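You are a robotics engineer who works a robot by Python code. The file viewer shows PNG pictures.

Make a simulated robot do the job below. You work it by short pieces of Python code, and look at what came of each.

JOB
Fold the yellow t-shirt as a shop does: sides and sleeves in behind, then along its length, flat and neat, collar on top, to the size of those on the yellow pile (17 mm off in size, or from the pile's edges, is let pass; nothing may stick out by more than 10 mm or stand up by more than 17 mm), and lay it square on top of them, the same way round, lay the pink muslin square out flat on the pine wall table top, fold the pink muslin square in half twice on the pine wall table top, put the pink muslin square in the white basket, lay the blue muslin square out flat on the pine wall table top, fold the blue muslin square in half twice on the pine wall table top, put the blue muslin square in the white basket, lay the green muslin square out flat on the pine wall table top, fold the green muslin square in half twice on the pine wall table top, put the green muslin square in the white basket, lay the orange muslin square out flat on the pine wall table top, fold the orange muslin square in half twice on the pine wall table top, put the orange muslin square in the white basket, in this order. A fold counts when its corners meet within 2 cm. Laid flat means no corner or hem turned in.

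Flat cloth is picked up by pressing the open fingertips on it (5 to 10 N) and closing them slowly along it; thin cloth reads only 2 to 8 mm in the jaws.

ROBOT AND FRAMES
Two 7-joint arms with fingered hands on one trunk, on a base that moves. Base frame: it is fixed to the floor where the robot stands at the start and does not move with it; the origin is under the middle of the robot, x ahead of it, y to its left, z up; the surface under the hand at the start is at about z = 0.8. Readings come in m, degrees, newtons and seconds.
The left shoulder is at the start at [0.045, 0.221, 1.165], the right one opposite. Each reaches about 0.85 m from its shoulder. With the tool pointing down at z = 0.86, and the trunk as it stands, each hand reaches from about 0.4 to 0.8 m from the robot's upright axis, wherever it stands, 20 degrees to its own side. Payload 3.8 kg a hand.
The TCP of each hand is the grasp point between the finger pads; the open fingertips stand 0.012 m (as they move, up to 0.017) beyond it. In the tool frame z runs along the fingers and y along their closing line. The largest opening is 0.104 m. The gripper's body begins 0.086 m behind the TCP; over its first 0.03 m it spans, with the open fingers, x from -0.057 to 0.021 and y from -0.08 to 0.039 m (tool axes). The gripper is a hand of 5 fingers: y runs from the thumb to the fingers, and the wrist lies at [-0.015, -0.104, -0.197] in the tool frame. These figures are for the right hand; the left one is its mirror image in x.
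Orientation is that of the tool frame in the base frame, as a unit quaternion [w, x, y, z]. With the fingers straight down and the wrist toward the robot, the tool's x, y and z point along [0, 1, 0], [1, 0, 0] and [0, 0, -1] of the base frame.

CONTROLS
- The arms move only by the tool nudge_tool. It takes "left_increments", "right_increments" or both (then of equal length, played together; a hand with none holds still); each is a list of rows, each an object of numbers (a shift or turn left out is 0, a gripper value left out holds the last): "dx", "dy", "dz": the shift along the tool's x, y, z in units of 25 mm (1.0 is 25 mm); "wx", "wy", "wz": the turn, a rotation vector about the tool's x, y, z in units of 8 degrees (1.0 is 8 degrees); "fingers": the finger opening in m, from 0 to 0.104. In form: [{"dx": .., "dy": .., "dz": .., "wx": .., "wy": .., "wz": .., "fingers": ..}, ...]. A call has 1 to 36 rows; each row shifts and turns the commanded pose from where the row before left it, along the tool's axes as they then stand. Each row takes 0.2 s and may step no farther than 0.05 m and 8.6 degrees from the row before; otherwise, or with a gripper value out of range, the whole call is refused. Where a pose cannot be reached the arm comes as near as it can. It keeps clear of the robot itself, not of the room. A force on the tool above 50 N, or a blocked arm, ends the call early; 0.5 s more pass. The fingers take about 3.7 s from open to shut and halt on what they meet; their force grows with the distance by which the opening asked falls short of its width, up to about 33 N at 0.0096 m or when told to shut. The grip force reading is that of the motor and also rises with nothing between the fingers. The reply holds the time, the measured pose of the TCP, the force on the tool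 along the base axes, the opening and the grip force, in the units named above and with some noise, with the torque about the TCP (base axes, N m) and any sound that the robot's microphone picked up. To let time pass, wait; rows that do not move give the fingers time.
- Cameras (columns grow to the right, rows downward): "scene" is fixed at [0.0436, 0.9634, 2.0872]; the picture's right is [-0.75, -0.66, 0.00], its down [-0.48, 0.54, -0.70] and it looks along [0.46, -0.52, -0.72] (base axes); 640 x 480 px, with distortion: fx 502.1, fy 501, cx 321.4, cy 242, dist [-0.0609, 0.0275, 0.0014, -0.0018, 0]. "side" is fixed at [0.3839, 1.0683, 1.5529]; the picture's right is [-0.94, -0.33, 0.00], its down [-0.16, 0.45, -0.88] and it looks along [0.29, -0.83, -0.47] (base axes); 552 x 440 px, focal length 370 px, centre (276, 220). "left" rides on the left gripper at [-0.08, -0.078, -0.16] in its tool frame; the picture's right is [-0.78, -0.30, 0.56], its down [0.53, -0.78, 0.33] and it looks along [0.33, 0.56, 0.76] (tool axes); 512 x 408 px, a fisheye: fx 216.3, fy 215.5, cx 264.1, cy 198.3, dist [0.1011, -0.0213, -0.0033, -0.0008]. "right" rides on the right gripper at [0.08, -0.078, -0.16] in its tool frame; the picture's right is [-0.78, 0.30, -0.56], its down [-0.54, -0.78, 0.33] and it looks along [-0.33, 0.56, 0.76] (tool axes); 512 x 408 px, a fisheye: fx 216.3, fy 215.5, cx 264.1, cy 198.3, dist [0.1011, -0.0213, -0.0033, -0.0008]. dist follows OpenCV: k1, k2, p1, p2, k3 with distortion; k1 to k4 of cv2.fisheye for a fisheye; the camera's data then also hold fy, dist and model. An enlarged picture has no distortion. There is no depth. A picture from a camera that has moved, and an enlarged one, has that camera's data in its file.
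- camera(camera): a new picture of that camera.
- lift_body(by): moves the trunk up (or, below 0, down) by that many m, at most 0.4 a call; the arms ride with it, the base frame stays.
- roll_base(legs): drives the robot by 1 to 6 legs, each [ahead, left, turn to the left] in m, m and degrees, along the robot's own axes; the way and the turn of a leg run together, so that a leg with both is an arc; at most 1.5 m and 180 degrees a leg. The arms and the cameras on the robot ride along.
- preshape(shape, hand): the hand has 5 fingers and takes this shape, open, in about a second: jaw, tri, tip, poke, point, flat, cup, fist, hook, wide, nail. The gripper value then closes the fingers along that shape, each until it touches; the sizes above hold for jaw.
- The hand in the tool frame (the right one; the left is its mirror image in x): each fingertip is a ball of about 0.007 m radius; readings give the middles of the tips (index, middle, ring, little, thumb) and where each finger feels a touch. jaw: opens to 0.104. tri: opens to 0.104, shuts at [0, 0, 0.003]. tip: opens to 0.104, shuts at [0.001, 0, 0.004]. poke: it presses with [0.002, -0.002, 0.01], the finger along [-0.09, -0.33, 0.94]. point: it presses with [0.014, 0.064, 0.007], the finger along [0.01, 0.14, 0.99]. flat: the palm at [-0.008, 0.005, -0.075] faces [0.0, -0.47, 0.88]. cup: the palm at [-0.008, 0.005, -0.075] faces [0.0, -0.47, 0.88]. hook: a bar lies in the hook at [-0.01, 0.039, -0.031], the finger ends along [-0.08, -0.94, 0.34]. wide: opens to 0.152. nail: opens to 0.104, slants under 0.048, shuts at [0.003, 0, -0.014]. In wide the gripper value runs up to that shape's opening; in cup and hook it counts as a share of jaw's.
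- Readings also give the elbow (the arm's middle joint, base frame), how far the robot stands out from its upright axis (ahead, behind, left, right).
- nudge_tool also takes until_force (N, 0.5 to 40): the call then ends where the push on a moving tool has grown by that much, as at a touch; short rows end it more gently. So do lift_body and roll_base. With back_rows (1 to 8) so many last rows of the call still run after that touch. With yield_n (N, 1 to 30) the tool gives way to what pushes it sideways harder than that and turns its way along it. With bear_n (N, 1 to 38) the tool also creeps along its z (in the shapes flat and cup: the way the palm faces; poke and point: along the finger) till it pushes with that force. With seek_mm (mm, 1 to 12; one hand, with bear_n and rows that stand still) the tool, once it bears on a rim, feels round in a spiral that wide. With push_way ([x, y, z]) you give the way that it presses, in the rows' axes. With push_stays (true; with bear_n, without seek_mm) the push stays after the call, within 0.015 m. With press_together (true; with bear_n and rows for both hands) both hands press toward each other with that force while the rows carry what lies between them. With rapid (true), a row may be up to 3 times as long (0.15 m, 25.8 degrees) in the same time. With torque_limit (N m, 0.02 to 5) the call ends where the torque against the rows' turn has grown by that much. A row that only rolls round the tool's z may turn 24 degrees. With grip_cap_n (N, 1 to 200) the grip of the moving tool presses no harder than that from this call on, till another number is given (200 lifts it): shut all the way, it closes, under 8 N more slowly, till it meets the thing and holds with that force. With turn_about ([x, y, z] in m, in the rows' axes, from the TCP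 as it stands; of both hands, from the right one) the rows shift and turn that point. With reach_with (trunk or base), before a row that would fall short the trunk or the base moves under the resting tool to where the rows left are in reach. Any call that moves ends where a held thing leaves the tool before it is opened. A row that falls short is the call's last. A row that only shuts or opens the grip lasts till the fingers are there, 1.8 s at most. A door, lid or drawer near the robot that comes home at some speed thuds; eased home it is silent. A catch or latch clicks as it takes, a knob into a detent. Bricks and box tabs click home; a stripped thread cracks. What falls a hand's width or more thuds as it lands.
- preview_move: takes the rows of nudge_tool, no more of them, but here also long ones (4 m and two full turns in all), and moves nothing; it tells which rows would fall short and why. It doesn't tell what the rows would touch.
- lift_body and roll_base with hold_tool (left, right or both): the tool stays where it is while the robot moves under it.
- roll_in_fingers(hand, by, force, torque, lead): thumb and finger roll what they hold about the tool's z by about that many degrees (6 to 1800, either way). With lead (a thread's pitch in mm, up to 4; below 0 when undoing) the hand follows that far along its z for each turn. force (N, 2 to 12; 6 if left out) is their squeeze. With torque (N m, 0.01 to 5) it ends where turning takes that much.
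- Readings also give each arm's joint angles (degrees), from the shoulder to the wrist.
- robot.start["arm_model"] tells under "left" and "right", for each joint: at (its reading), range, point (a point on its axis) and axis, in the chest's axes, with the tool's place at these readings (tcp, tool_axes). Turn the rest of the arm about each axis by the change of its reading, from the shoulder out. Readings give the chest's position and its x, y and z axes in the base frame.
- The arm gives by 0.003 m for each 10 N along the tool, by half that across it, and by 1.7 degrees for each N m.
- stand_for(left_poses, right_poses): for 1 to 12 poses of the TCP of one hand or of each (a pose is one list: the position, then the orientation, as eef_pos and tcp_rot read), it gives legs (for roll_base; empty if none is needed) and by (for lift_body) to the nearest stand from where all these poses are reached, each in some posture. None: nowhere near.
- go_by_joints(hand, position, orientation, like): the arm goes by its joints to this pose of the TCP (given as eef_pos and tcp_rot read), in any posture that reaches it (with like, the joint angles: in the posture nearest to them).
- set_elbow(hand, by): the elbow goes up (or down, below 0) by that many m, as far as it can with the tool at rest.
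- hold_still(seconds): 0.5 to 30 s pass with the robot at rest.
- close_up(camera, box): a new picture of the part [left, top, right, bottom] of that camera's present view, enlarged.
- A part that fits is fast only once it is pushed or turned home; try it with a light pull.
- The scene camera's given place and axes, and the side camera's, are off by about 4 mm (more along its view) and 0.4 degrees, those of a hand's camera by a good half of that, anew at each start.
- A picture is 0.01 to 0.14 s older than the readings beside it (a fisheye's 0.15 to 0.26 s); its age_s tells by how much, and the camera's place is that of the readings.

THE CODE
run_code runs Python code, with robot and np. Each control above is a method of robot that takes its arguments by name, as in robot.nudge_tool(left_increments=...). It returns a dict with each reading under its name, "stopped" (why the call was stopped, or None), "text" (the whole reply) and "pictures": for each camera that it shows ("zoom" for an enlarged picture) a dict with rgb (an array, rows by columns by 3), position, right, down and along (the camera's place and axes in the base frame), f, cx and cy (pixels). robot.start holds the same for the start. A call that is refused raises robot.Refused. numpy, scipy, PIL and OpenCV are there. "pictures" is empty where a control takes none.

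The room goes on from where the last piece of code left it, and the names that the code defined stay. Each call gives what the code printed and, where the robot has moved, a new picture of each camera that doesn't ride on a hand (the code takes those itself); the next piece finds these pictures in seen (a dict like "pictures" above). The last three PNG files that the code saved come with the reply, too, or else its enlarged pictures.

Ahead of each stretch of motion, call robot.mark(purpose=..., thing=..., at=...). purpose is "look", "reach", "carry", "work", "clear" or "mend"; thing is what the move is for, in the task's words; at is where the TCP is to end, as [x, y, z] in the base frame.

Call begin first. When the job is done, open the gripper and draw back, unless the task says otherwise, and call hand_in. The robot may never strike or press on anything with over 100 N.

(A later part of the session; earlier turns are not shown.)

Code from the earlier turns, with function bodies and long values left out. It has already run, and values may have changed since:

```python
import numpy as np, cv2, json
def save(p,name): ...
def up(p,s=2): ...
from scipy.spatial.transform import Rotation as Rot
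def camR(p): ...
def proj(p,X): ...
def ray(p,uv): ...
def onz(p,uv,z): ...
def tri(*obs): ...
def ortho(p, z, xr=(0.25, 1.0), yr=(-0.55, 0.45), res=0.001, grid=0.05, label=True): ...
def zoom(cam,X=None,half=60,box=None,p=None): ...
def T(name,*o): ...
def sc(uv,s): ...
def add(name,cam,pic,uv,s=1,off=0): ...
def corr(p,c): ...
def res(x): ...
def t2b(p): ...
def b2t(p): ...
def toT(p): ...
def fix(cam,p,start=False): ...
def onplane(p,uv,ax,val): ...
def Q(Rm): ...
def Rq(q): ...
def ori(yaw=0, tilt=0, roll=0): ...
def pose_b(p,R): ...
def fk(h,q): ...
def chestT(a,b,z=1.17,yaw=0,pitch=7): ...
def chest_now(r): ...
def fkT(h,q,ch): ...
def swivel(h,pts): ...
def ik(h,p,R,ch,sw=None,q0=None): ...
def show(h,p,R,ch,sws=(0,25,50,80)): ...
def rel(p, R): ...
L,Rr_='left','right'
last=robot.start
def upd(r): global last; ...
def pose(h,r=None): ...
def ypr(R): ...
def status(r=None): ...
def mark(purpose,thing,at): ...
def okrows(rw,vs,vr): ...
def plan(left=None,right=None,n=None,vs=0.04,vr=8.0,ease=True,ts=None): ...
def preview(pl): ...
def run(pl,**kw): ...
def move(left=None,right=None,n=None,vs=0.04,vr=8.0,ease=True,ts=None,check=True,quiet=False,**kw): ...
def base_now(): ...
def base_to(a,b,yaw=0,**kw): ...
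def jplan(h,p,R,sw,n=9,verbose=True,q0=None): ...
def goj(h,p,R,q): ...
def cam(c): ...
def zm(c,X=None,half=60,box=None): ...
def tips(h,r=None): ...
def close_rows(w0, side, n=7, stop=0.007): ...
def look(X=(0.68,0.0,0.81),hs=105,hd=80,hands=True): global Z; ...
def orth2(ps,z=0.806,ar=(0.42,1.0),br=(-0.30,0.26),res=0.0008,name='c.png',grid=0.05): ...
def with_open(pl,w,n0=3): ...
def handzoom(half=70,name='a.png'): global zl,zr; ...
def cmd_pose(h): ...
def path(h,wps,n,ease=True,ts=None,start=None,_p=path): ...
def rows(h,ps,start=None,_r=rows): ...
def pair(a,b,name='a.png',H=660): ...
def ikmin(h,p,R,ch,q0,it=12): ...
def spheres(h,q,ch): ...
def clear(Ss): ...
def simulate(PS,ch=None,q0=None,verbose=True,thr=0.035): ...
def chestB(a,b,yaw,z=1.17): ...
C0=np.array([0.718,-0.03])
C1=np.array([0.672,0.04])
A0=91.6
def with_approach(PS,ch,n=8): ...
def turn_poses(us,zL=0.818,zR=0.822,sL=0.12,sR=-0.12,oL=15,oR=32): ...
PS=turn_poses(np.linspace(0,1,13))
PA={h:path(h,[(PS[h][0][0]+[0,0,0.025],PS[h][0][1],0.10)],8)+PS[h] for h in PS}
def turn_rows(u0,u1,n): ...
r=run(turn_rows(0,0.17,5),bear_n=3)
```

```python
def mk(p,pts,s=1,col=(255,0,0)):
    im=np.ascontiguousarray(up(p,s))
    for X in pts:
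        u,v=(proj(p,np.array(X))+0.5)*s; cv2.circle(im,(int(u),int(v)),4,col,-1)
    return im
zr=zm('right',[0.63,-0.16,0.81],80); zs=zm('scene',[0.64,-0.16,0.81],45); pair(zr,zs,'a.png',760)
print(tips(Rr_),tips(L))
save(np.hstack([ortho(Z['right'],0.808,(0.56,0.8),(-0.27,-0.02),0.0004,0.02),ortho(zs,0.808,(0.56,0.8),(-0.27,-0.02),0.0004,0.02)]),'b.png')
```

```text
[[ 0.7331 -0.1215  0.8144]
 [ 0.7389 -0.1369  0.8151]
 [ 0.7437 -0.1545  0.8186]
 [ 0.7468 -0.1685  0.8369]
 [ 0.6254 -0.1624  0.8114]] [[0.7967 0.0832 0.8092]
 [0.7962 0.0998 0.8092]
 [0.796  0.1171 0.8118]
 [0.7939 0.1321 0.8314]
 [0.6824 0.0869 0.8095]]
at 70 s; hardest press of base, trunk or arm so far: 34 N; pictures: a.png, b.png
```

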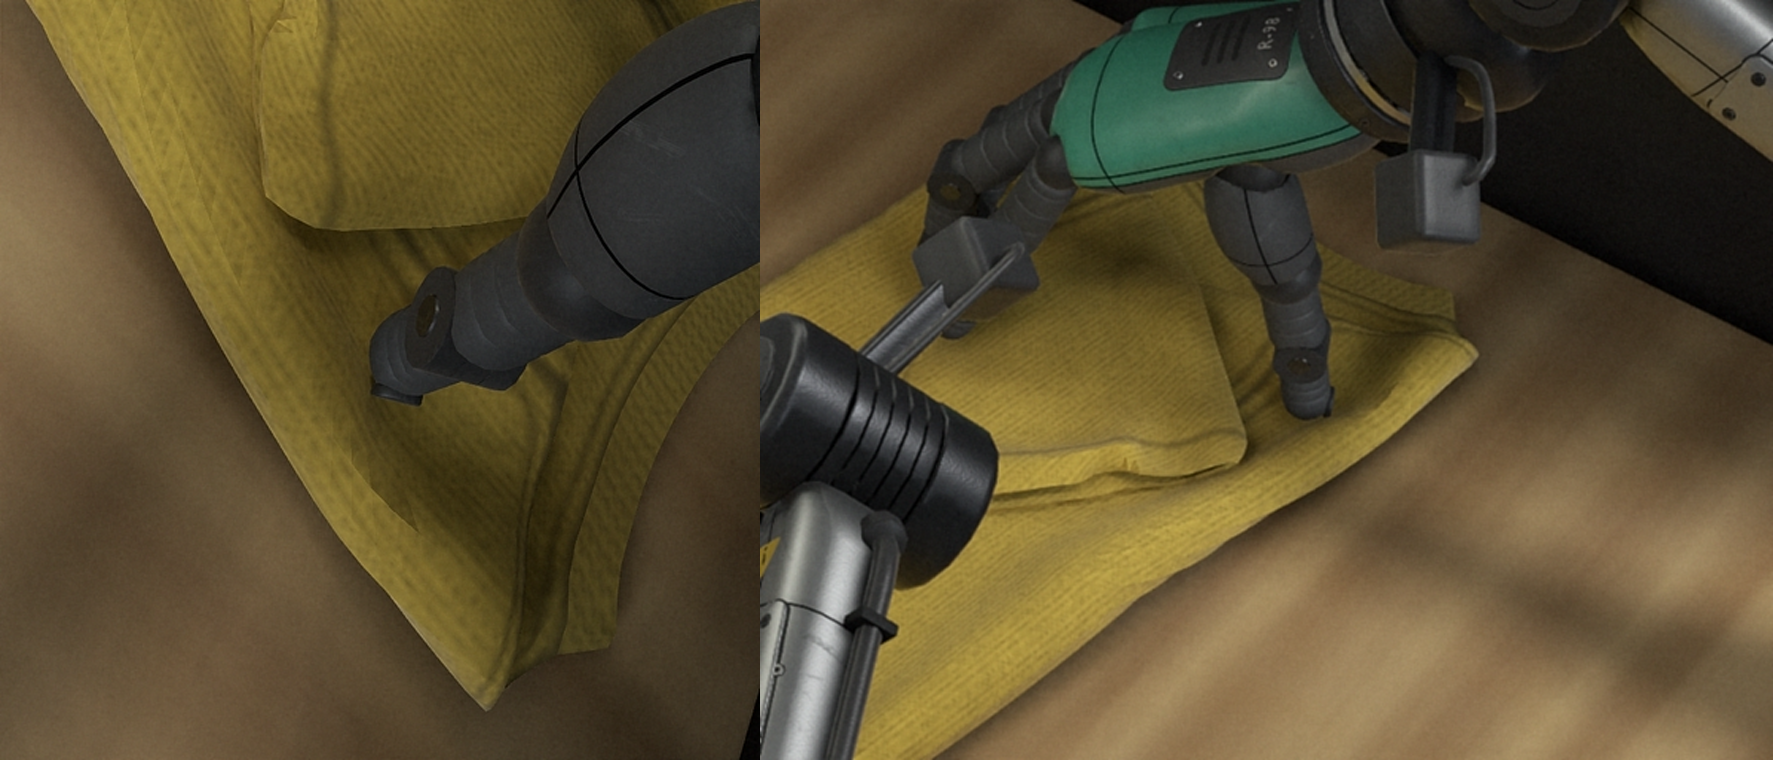

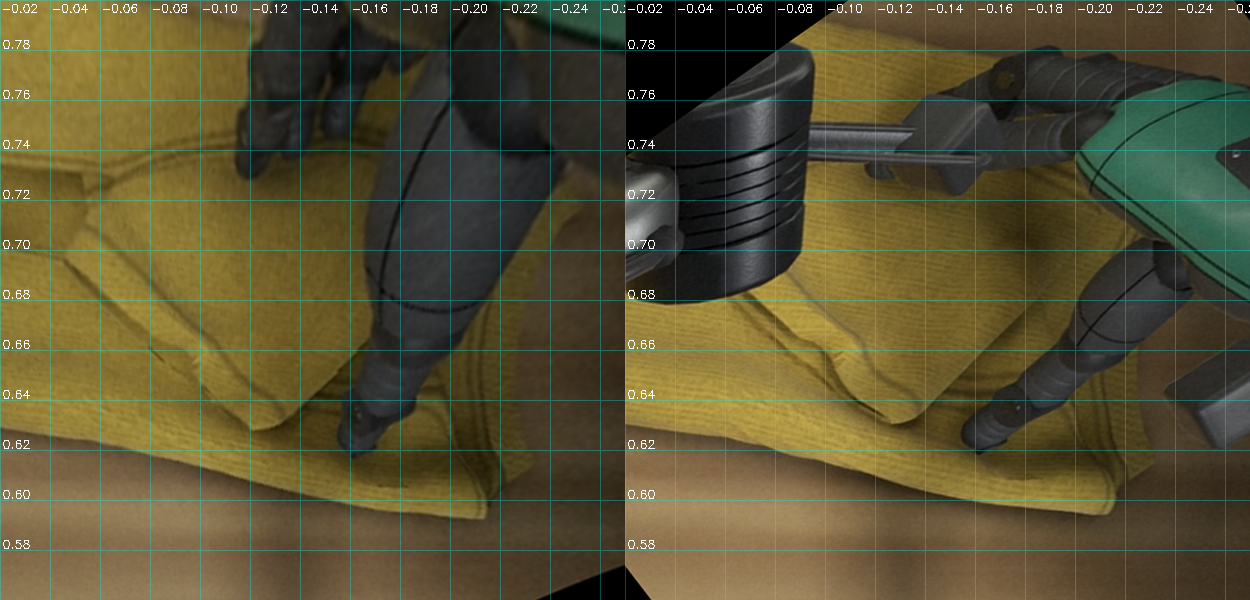

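```python
r=run(turn_rows(0.17,0.55,9),bear_n=2.5); status()
look(); orth2([Z['scene'],Z['left'],Z['right']],ar=(0.42,0.98),res=0.0009)
```

```text
t 72.0 base [0.159 0.169] -12.25 chest z 1.17
  left [0.7828 0.0709 0.8127] ytr [-33.8   0.6   0.3] w 0.0941 g 0.0 F [-0.7  0.2  1.9] E [0.5  0.4  1.01] sw57 [ 61  20 -61  72  38 -58  26]
  right [ 0.6029 -0.0885  0.8164] ytr [-17.    2.    0.1] w 0.0914 g 0.2 F [ 0.4 -0.7  3.2] E [ 0.19 -0.12  0.88] sw16 [ 12  13 -17 118  -2 -83  26]
at 77 s; hardest press of base, trunk or arm so far: 34 N; pictures: scene, side, a.png, b.png, c.png
```

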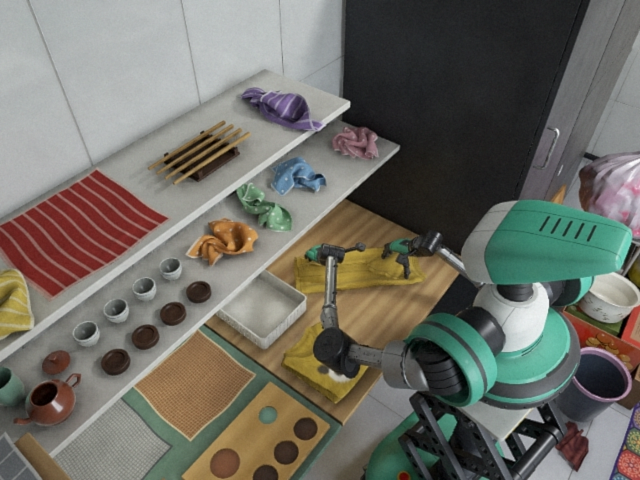

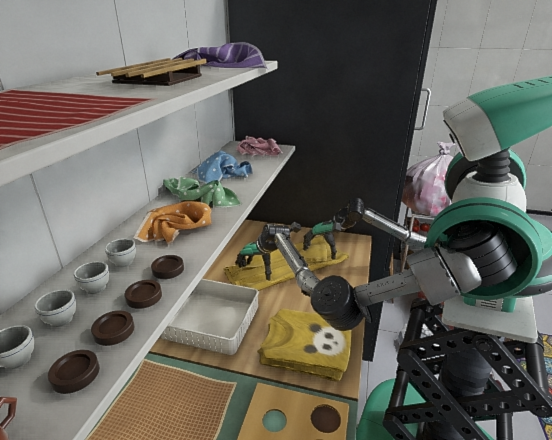

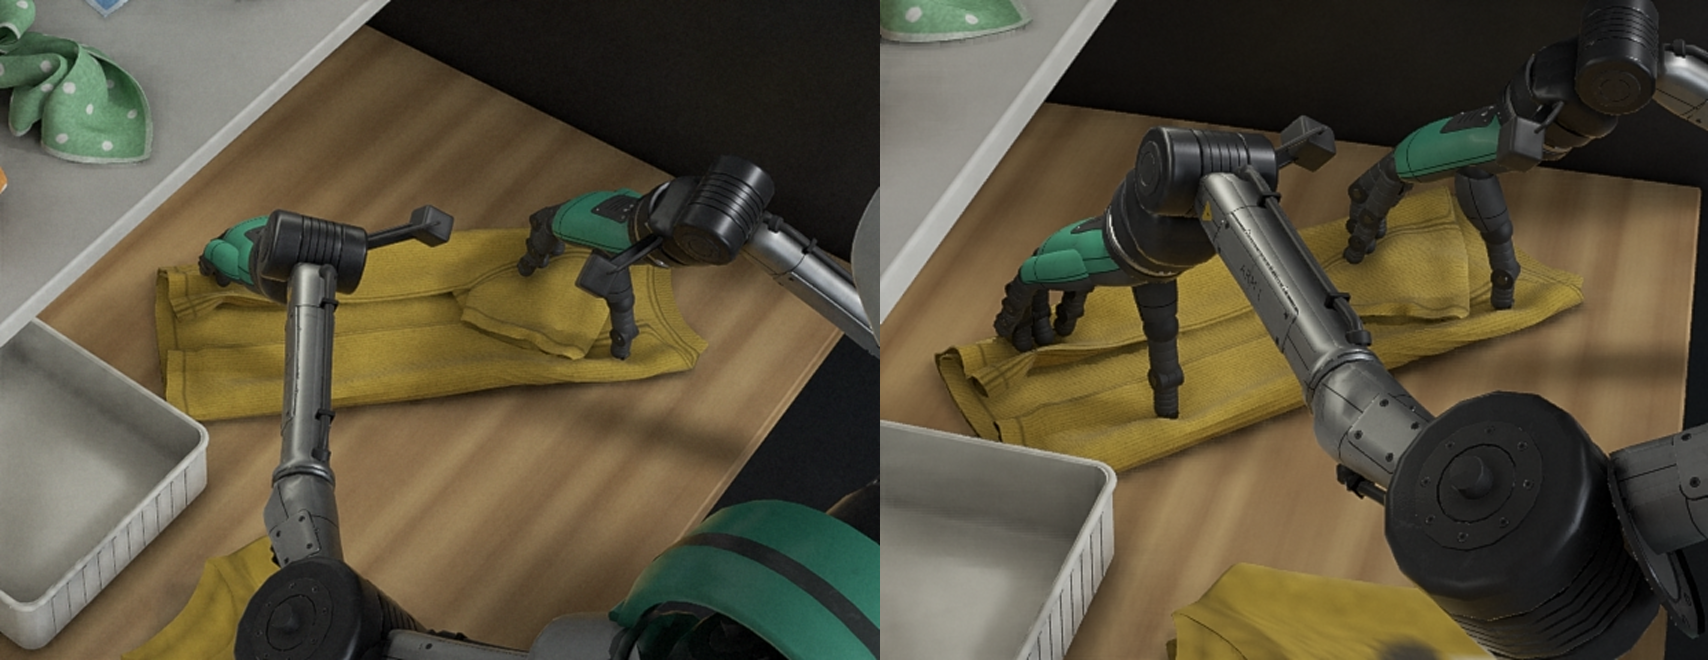

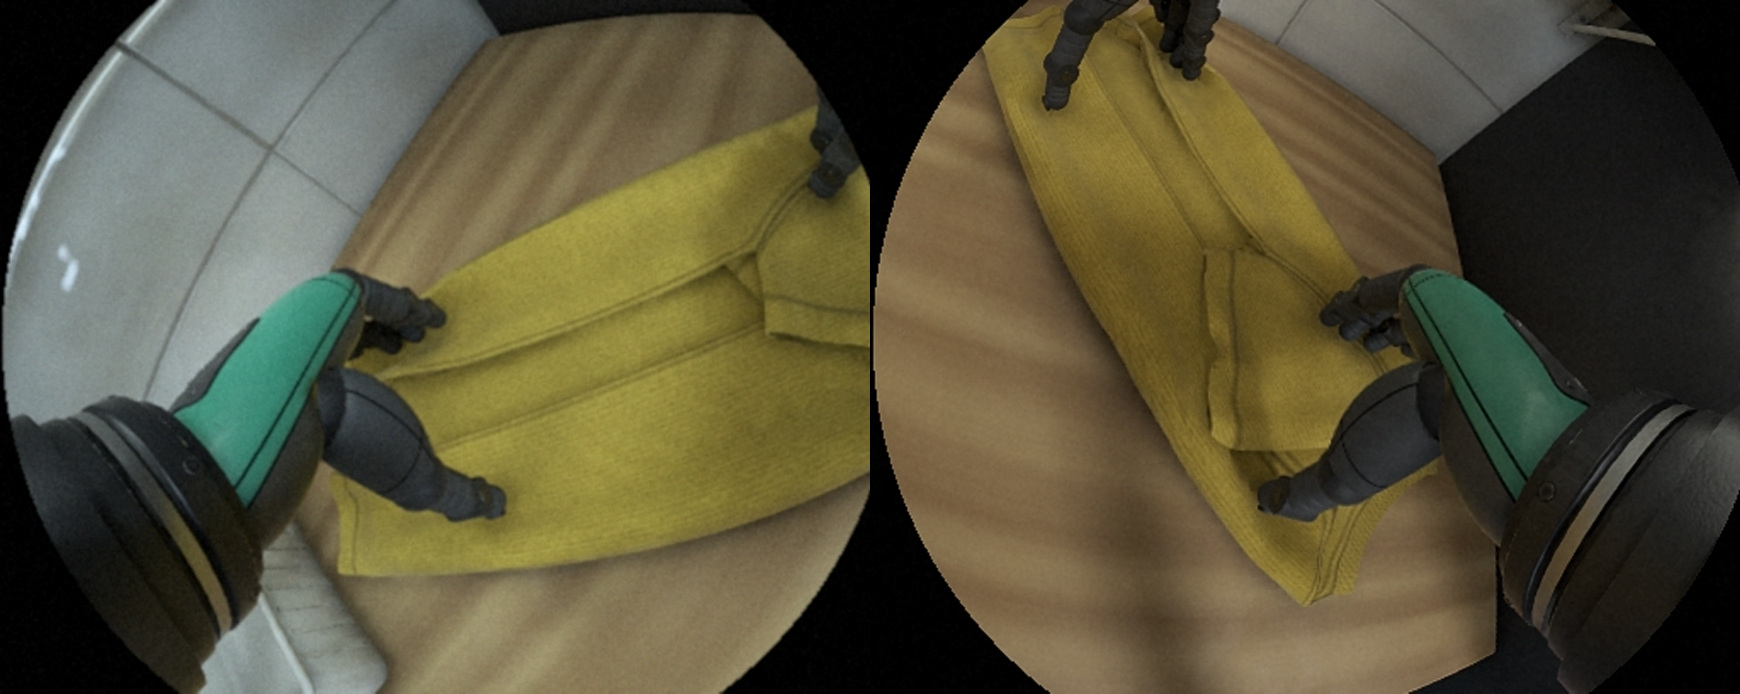

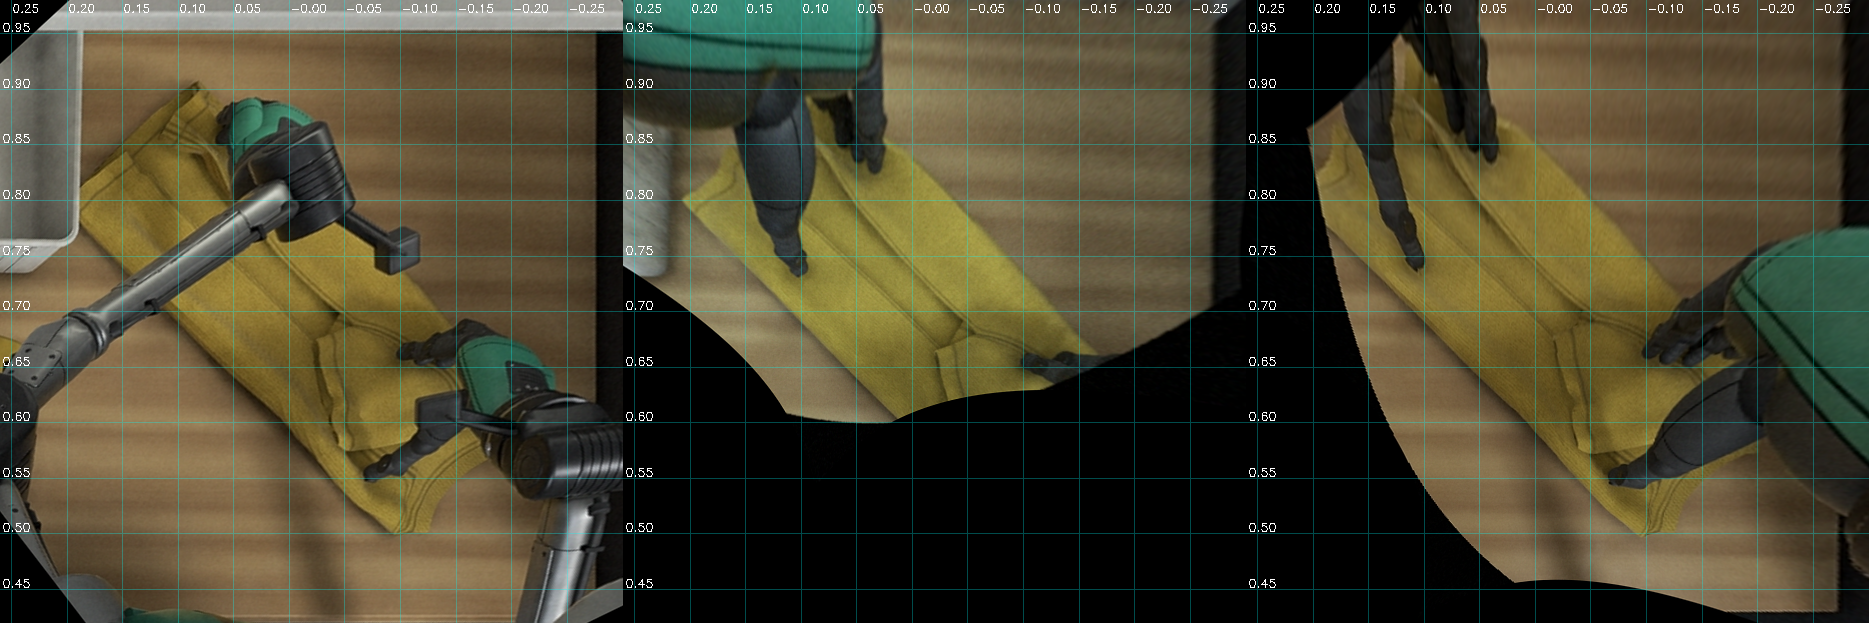

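```python
pl=turn_rows(0.55,1.06,12); print(preview(pl))
P=turn_poses(np.linspace(0.55,1.06,12)); simulate(P)
```

```text
every row is in reach
err {'left': 0, 'right': 0.0001} arm-arm (0.048, 'fore', 'cam', 11) {}
   left [ 71.   6. -55.  37.  79. -61. -52.] sw52 E [0.51 0.32 1.05]
   right [  11.  -14.  -40.  106.  -51. -110.   71.] sw-9 E [0.21 0.02 0.89]
at 81 s; hardest press of base, trunk or arm so far: 34 N; pictures: scene, side
```

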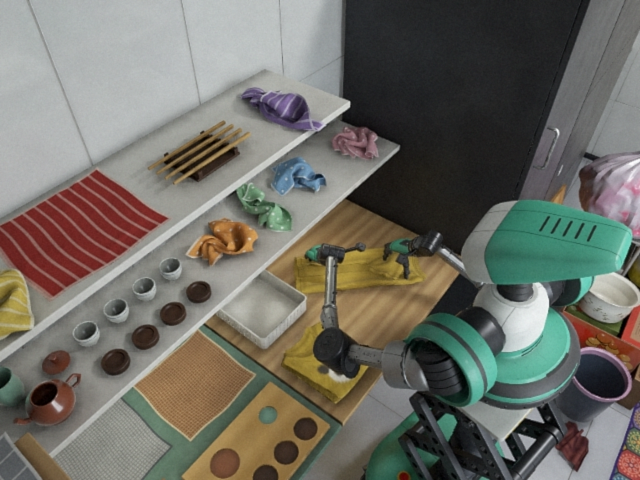

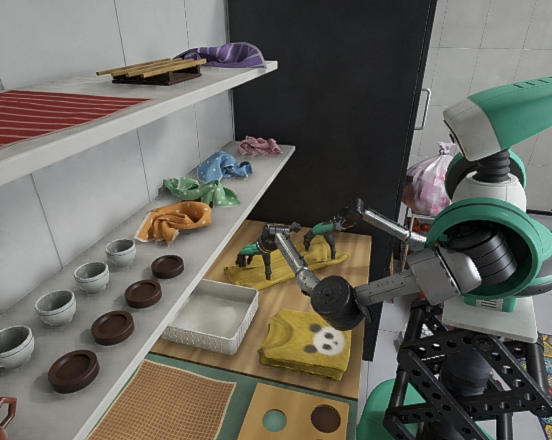

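```python
pl2=turn_rows(1.06,1.015,3)
for k in pl: pl[k]=pl[k]+pl2[k]
r=run(pl,bear_n=2.5); status()
look(); orth2([Z['scene'],Z['left'],Z['right']],ar=(0.42,0.98),res=0.0009)
```

```text
STOPPED stopped in row 13 (right hand): the arm was blocked (forearm on the robot's body); the commanded pose is now the measured one
t 85.7 base [0.159 0.169] -12.25 chest z 1.17
  left [0.79   0.0384 0.8134] ytr [-77.8   1.    0.4] w 0.092 g 0.2 F [-0.1 -0.2  0.9] E [0.51 0.33 1.04] sw51 [ 69   7 -55  41  76 -59 -48]
  right [0.5521 0.0466 0.8166] ytr [-61.    2.8   0. ] w 0.0899 g 0.0 F [-0.5 -0.6  2.8] E [0.21 0.01 0.88] sw-8 [  10  -12  -39  108  -50 -107   68]
at 91 s; hardest press of base, trunk or arm so far: 48 N; pictures: scene, side, a.png, b.png, c.png
```

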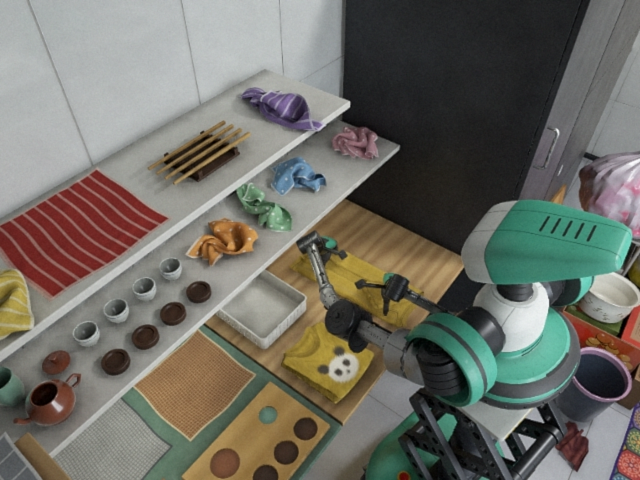

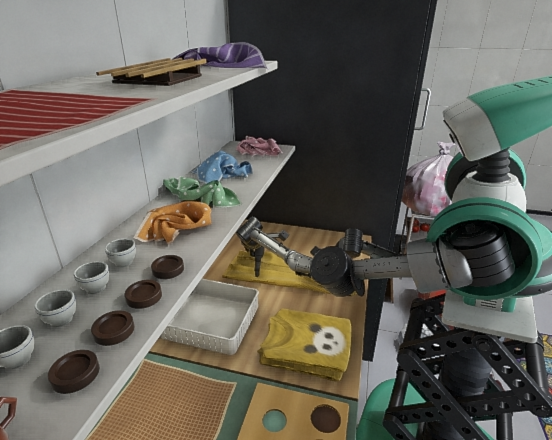

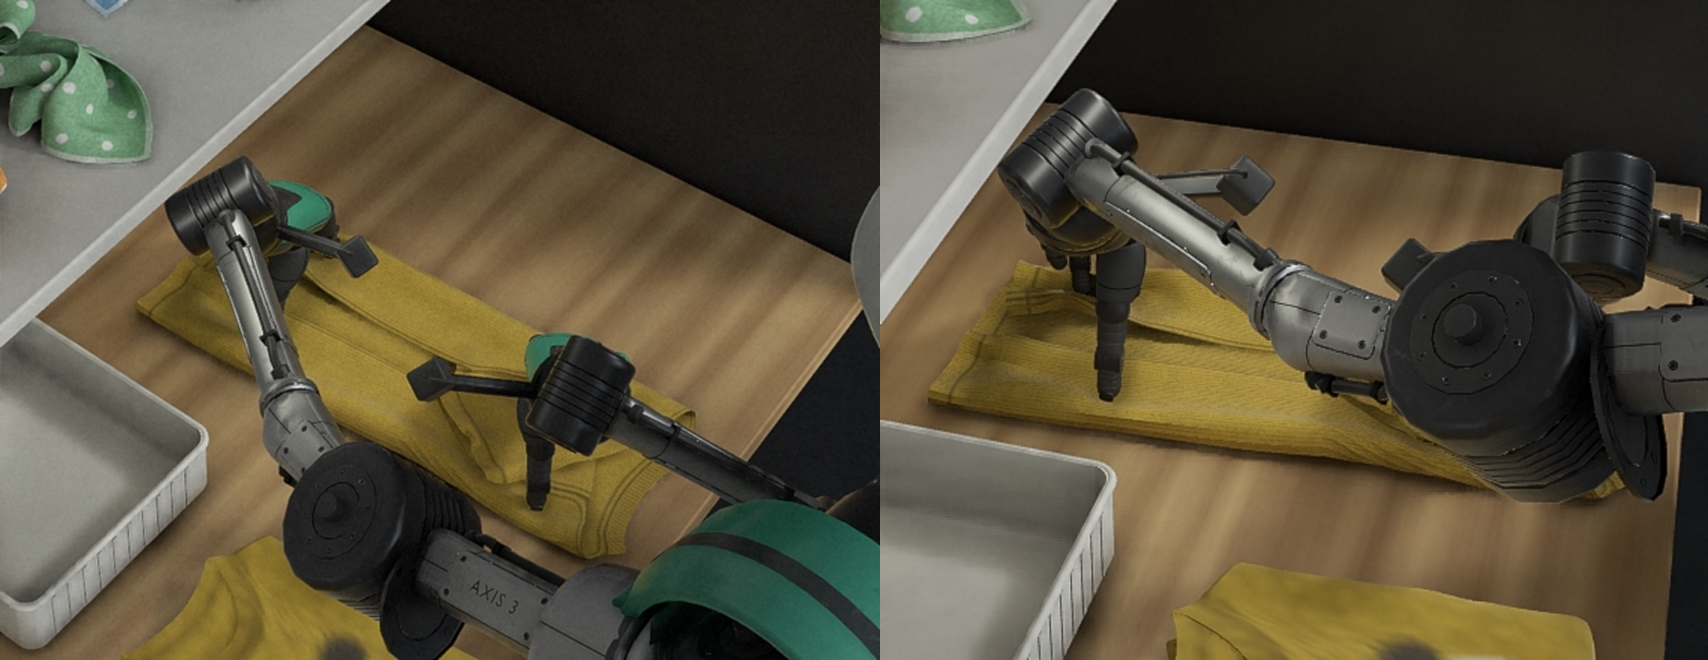

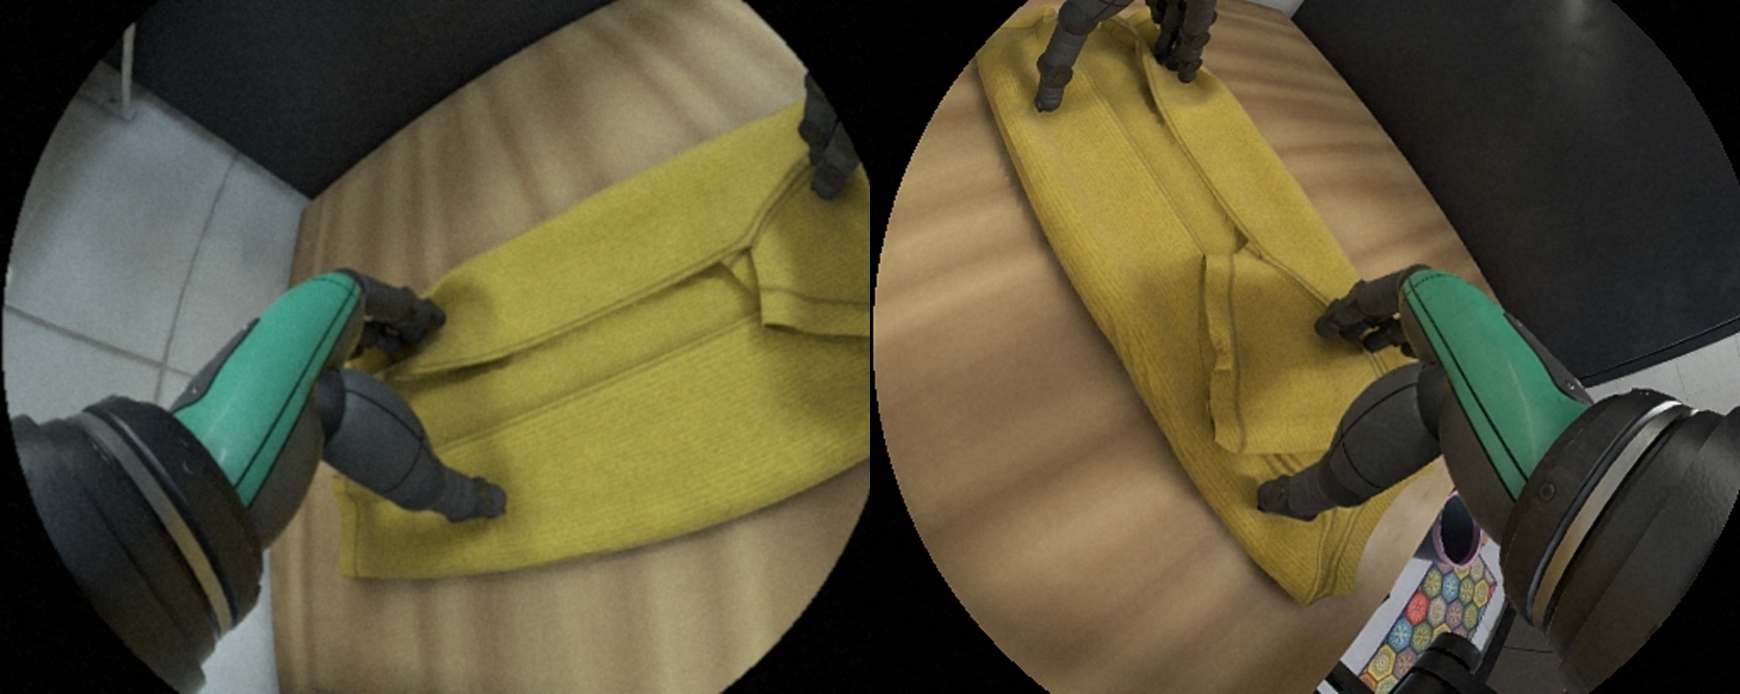

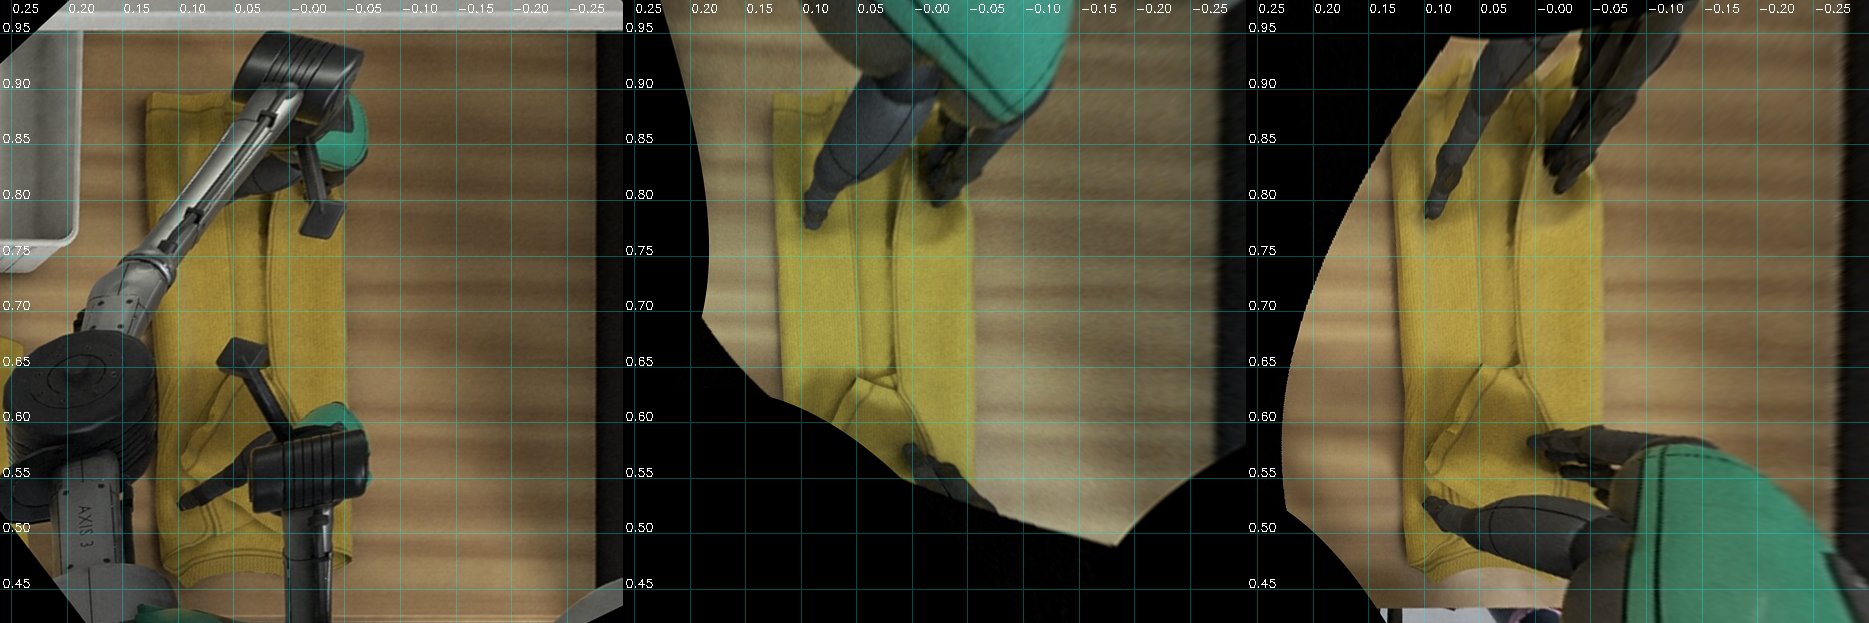

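```python
def body_clear(Ss,ch):
    yaw=np.arctan2(ch[1][1,1]*0-ch[1][0,1],ch[1][1,1]); Rz=Rot.from_euler('z',yaw).as_matrix(); best=(9,'')
    for n,c,rad in Ss:
        if n=='upper': continue
        l=Rz.T@(c-np.r_[ch[0][:2],0]); dz=ch[0][2]-1.17
        for lo,hi in(([-0.17,-0.125,0],[0.16,0.125,0.80+dz]),([-0.17,-0.13,0.8+dz],[0.10,0.13,0.92+dz]),([-0.12,-0.12,0.92+dz],[0.12,0.12,1.3+dz])):
            d=np.linalg.norm(np.maximum(np.maximum(np.array(lo)-l,l-np.array(hi)),0))-rad
            if d<best[0]: best=(round(float(d),3),n)
    return best
_clear=clear
def simulate(PS,ch=None,q0=None,verbose=True,thr=0.035):
    ch=ch or chest_now(last); q={h:np.array((q0 or {}).get(h,last[h+'_joint angles']),float) for h in(L,Rr_)}
    n=len(next(iter(PS.values()))); worst={}; err={h:0 for h in PS}; aa=(9,)
    for i in range(n):
        Sp={}
        for h in(L,Rr_):
            if h in PS:
                q[h],e=ikmin(h,PS[h][i][0],PS[h][i][1],ch,q[h]); err[h]=max(err[h],round(float(e),4))
            Sp[h]=spheres(h,q[h],ch); cl=clear(Sp[h]); cl['body']=body_clear(Sp[h],ch)
            for k,v in cl.items():
                if (h,k) not in worst or v[0]<worst[(h,k)][0]: worst[(h,k)]=v+(i,)
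        A=np.array([s[1] for s in Sp[L]]);B=np.array([s[1] for s in Sp[Rr_]])
        D=np.linalg.norm(A[:,None]-B[None],axis=2)-np.array([s[2] for s in Sp[L]])[:,None]-np.array([s[2] for s in Sp[Rr_]])[None]
        i1,i2=np.unravel_index(D.argmin(),D.shape)
        if D.min()<aa[0]: aa=(round(float(D.min()),3),Sp[L][i1][0],Sp[Rr_][i2][0],i)
    if verbose:
        print('err',err,'arm-arm',aa,{k:v for k,v in worst.items() if v[0]<thr and not(k[1]=='table' and v[1]=='knuck' and v[0]>0.005)})
        for h in PS: print('  ',h,q[h].round(0),'sw%.0f'%swivel(h,fkT(h,q[h],ch)[2]),'E',fkT(h,q[h],ch)[2][3].round(2))
    return err,aa,worst,q
def sim(left=None,right=None,n=10,ts=None,ch=None,q0=None,**kw):
    PS={}
    for h,w in((L,left),(Rr_,right)):
        if w:
            st=None
            if ch is not None or q0 is not None:
                p,R,_=fkT(h,(q0 or {}).get(h,last[h+'_joint angles']),ch or chest_now(last)); st=(p,R)
            PS[h]=path(h,w,n,False,ts,st)
    return simulate(PS,ch,q0,**kw)
print(body_clear(spheres('right',last['right_joint angles'],chest_now(last)),chest_now(last)))
W=dict(left=[([0.79,0.038,0.84],ori(-76,1),0.09),([0.73,0.10,0.90],ori(-55,3),0.07),([0.64,0.14,0.91],ori(-34,3),0.05)],
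       right=[([0.552,0.046,0.84],ori(-58,2),0.088),([0.57,0.0,0.885],ori(-25,3),0.07),([0.585,-0.06,0.90],ori(10,3),0.05)],ts=[0.15,0.6,1])
sim(**W)
```

```text
(-0.063, 'elbow')
err {'left': 0.0001, 'right': 0} arm-arm (0.041, 'cam', 'cam', 6) {('left', 'shelf'): (-0.007, 'wrist', 3), ('right', 'body'): (-0.064, 'elbow', 0)}
   left [ 53.  44. -55. 122.  38. -76.  43.] sw62 E [0.46 0.52 1.02]
   right [ 17.  10. -10. 127.  18. -94.  -2.] sw12 E [ 0.22 -0.12  0.89]
at 91 s; hardest press of base, trunk or arm so far: 48 N; pictures: none, as the robot has not moved
```

```python
W=dict(left=[([0.79,0.038,0.84],ori(-76,1),0.09),([0.72,0.09,0.862],ori(-52,3),0.07),([0.63,0.09,0.885],ori(-34,3),0.05)],
       right=[([0.552,0.046,0.84],ori(-58,2),0.088),([0.57,-0.01,0.875],ori(-25,3),0.07),([0.585,-0.075,0.885],ori(10,3),0.05)],ts=[0.15,0.6,1])
e,aa,w,q=sim(**W)
mark('clear','yellow t-shirt',[0.585,-0.075,0.885])
move(**W)
mark('reach','yellow t-shirt',[0.5,-0.03,0.885])
base_to(0.05,0.11,0)
look(X=(0.68,0.03,0.81)); orth2([Z['scene'],Z['left'],Z['right']],ar=(0.42,0.95),br=(-0.12,0.2),res=0.0006,grid=0.02)
```

```text
err {'left': 0.0001, 'right': 0} arm-arm (0.022, 'cam', 'cam', 7) {('left', 'shelf'): (0.02, 'wrist', 2), ('right', 'body'): (-0.064, 'elbow', 0)}
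   left [ 53.  34. -59. 117.  30. -78.  45.] sw57 E [0.46 0.48 1.  ]
   right [ 15.  14.  -8. 126.  21. -90.  -2.] sw15 E [ 0.21 -0.13  0.89]
t 96.0 base [0.159 0.169] -12.25 chest z 1.17
  left [0.6302 0.0901 0.8847] ytr [-34.2   3.2   0. ] w 0.0493 g 0.1 F [-0.1  0.2 -0.2] E [0.46 0.48 0.99] sw56 [ 51  34 -58 118  29 -78  44]
  right [ 0.5842 -0.0763  0.8839] ytr [9.9 3.1 0.1] w 0.0493 g 0.0 F [-0.5 -0.4  0.2] E [ 0.2  -0.2   0.91] sw30 [ 17  27 -15 126  28 -84   9]
t 97.8 base [0.048 0.114] 0.15 chest z 1.17
  left [0.5261 0.135  0.8854] ytr [-22.    3.1  -0. ] w 0.0493 g 0.1 F [-0.4  0.  -0.2] E [0.28 0.48 0.99] sw56 [ 51  34 -58 117  30 -78  44]
  right [ 0.516  -0.036   0.8846] ytr [22.   3.2  0.1] w 0.05 g 0.0 F [-0.5 -0.4  0.3] E [ 0.17 -0.23  0.91] sw30 [ 17  27 -15 126  28 -84   9]
at 98 s; hardest press of base, trunk or arm so far: 48 N; pictures: scene, side, a.png, b.png, c.png
```

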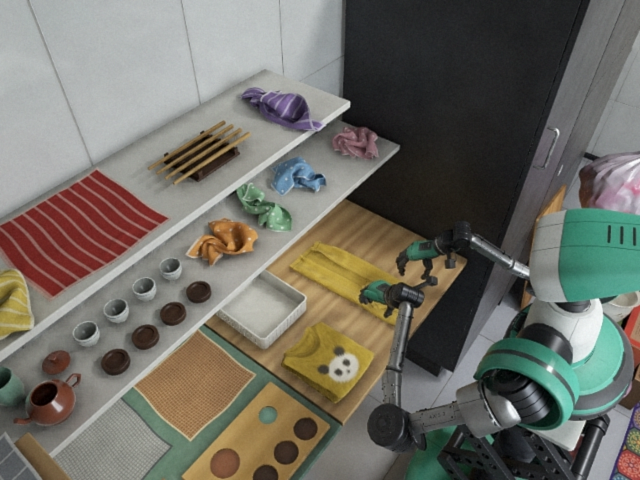

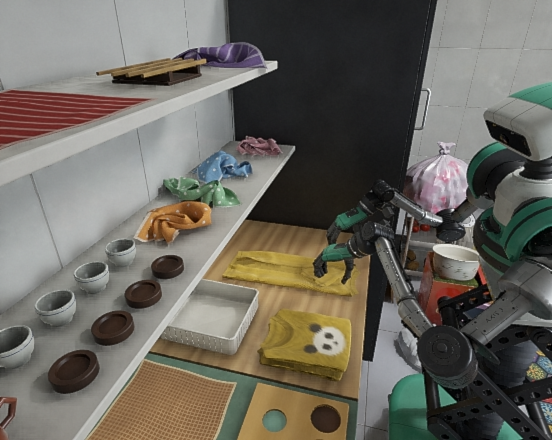

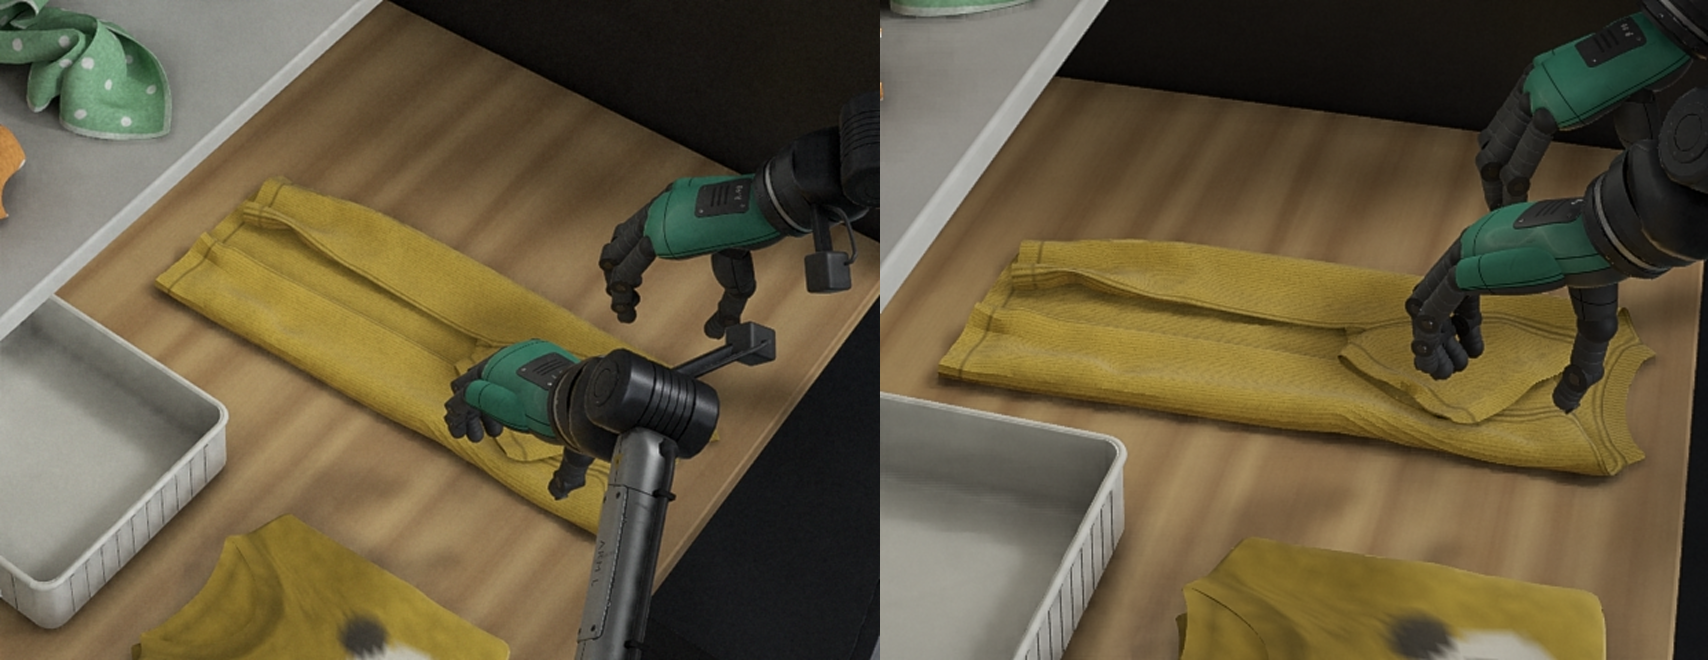

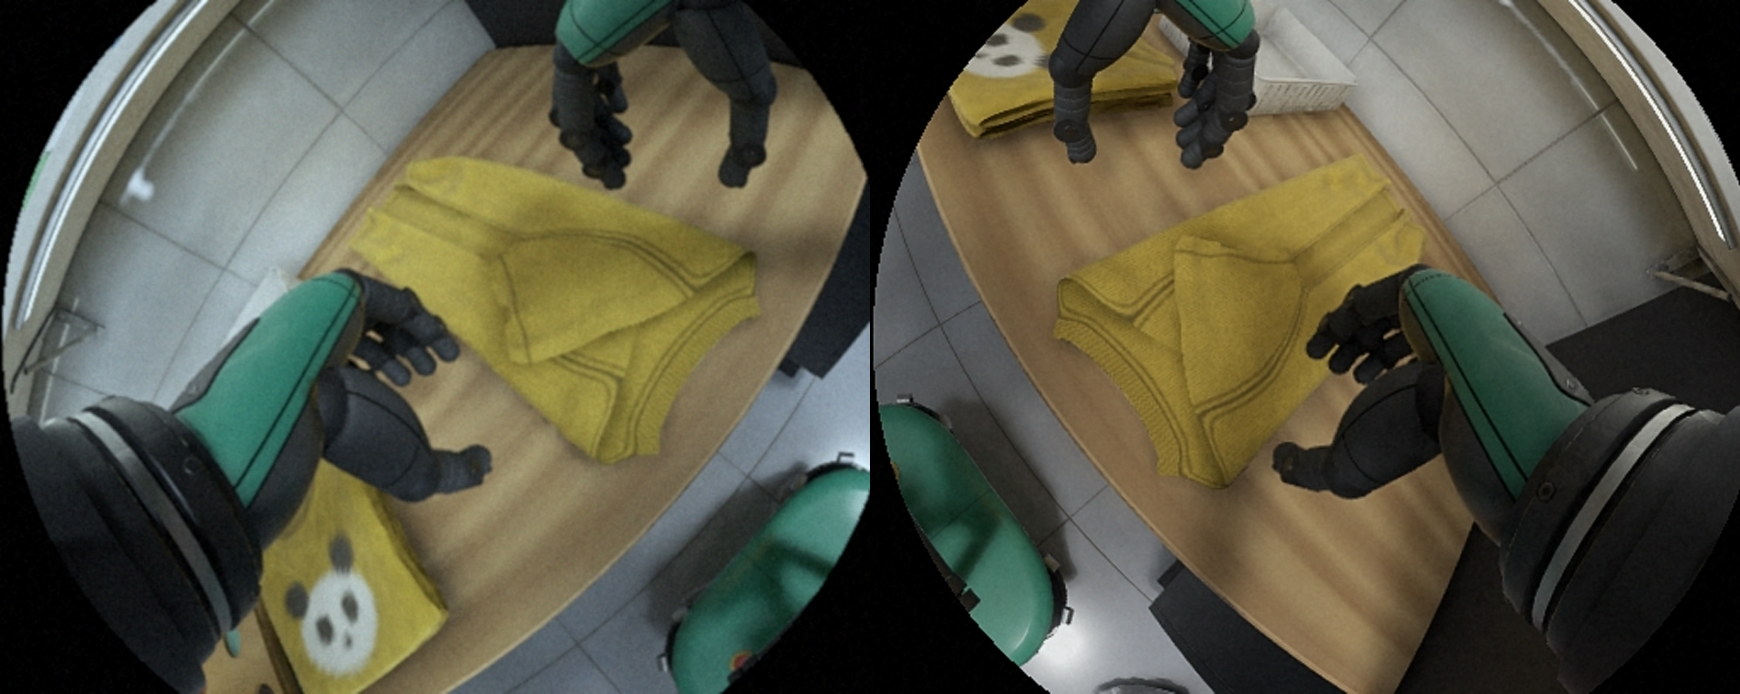

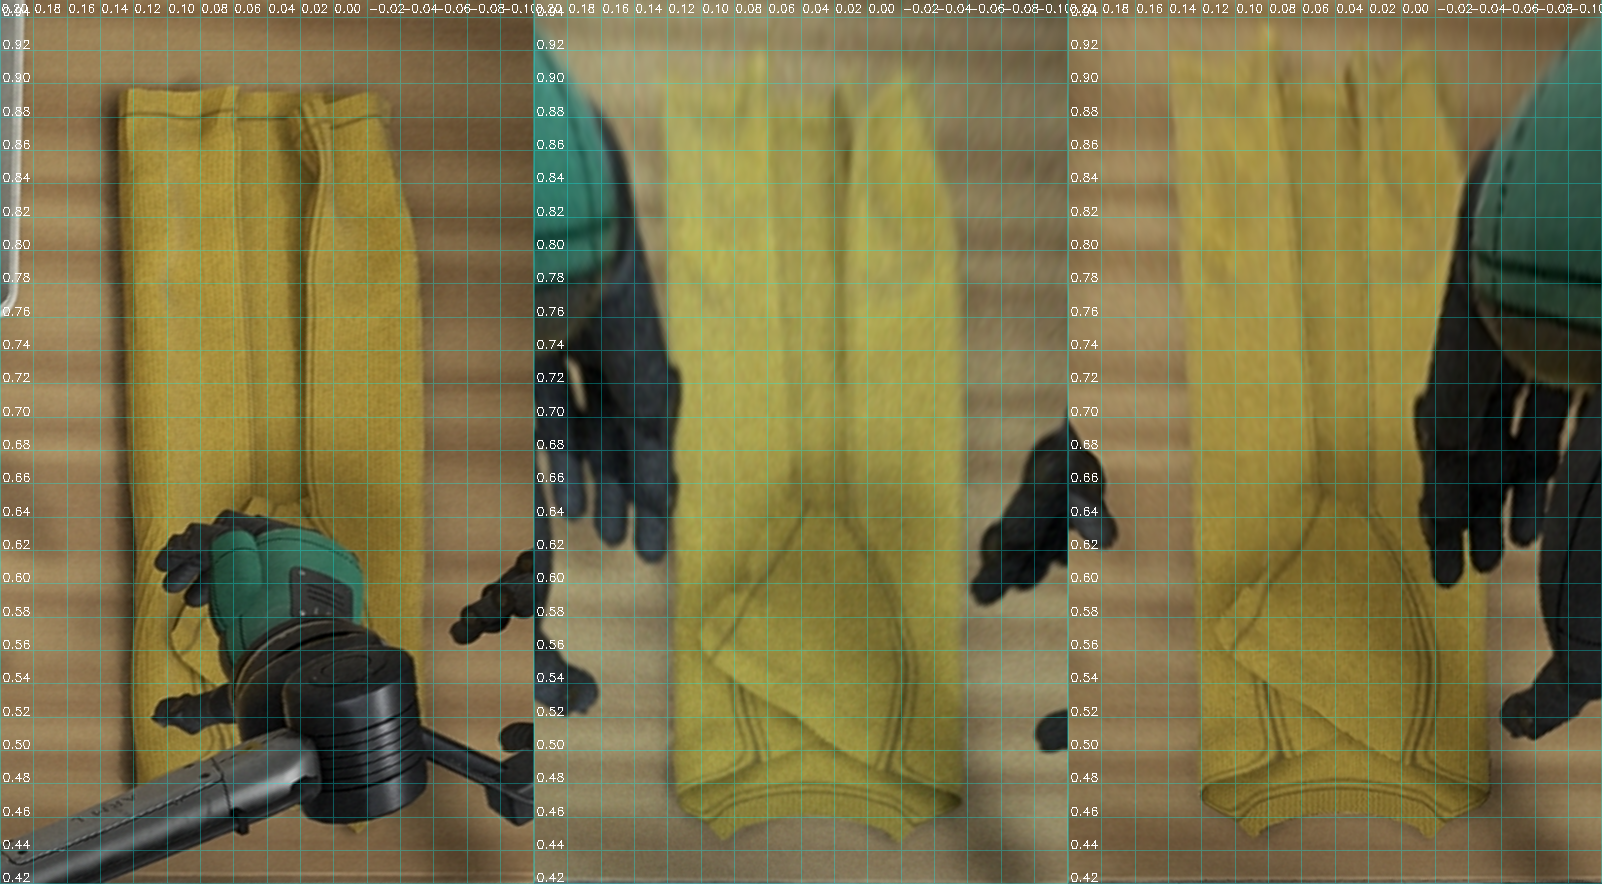

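```python
def pitchW(R,deg): return Rot.from_euler('y',-deg,degrees=True).as_matrix()@R
RL=ori(-25,0.8,-5); RR=ori(25,0.8,5)
W=dict(left=[([0.502,0.091,0.845],RL,0.036),([0.502,0.091,0.820],RL,0.036)],right=[([0.502,-0.029,0.845],RR,0.036),([0.502,-0.029,0.823],RR,0.036)],n=7)
sim(**W)
mark('reach','yellow t-shirt',[0.502,0.091,0.818])
move(**W,quiet=True)
r=run({'left_increments':[{}]*5,'right_increments':[{}]*5},bear_n=7); status()
handzoom(80,'h.png'); print(tips(L),tips(Rr_))
```

```text
err {'left': 0.0002, 'right': 0.0002} arm-arm (0.016, 'cam', 'cam', 3) {}
   left [ 46.  30. -63. 111.  27. -70.  45.] sw53 E [0.27 0.45 0.97]
   right [ 11.  27. -15. 120.  32. -76.   5.] sw30 E [ 0.14 -0.23  0.9 ]
t 101.2 base [0.048 0.114] 0.05 chest z 1.17
  left [0.5028 0.0908 0.813 ] ytr [-24.7   1.   -5. ] w 0.0371 g 0.1 F [1.1 0.9 7.4] E [0.27 0.45 0.96] sw52 [ 45  29 -62 111  25 -70  45]
  right [ 0.5033 -0.0274  0.8161] ytr [25.1  1.3  4.9] w 0.0367 g 0.0 F [ 0.2 -1.   6.8] E [ 0.14 -0.23  0.9 ] sw30 [ 10  27 -15 120  32 -75   4]
[[0.523  0.0744 0.8096]
 [0.5303 0.0899 0.8089]
 [0.5378 0.1055 0.8106]
 [0.5461 0.1183 0.8218]
 [0.4792 0.101  0.8098]] [[ 0.523  -0.0111  0.813 ]
 [ 0.53   -0.0269  0.8126]
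 [ 0.5381 -0.0413  0.8145]
 [ 0.5465 -0.0553  0.8256]
 [ 0.48   -0.0383  0.813 ]]
at 101 s; hardest press of base, trunk or arm so far: 48 N; pictures: scene, side, h.png
```

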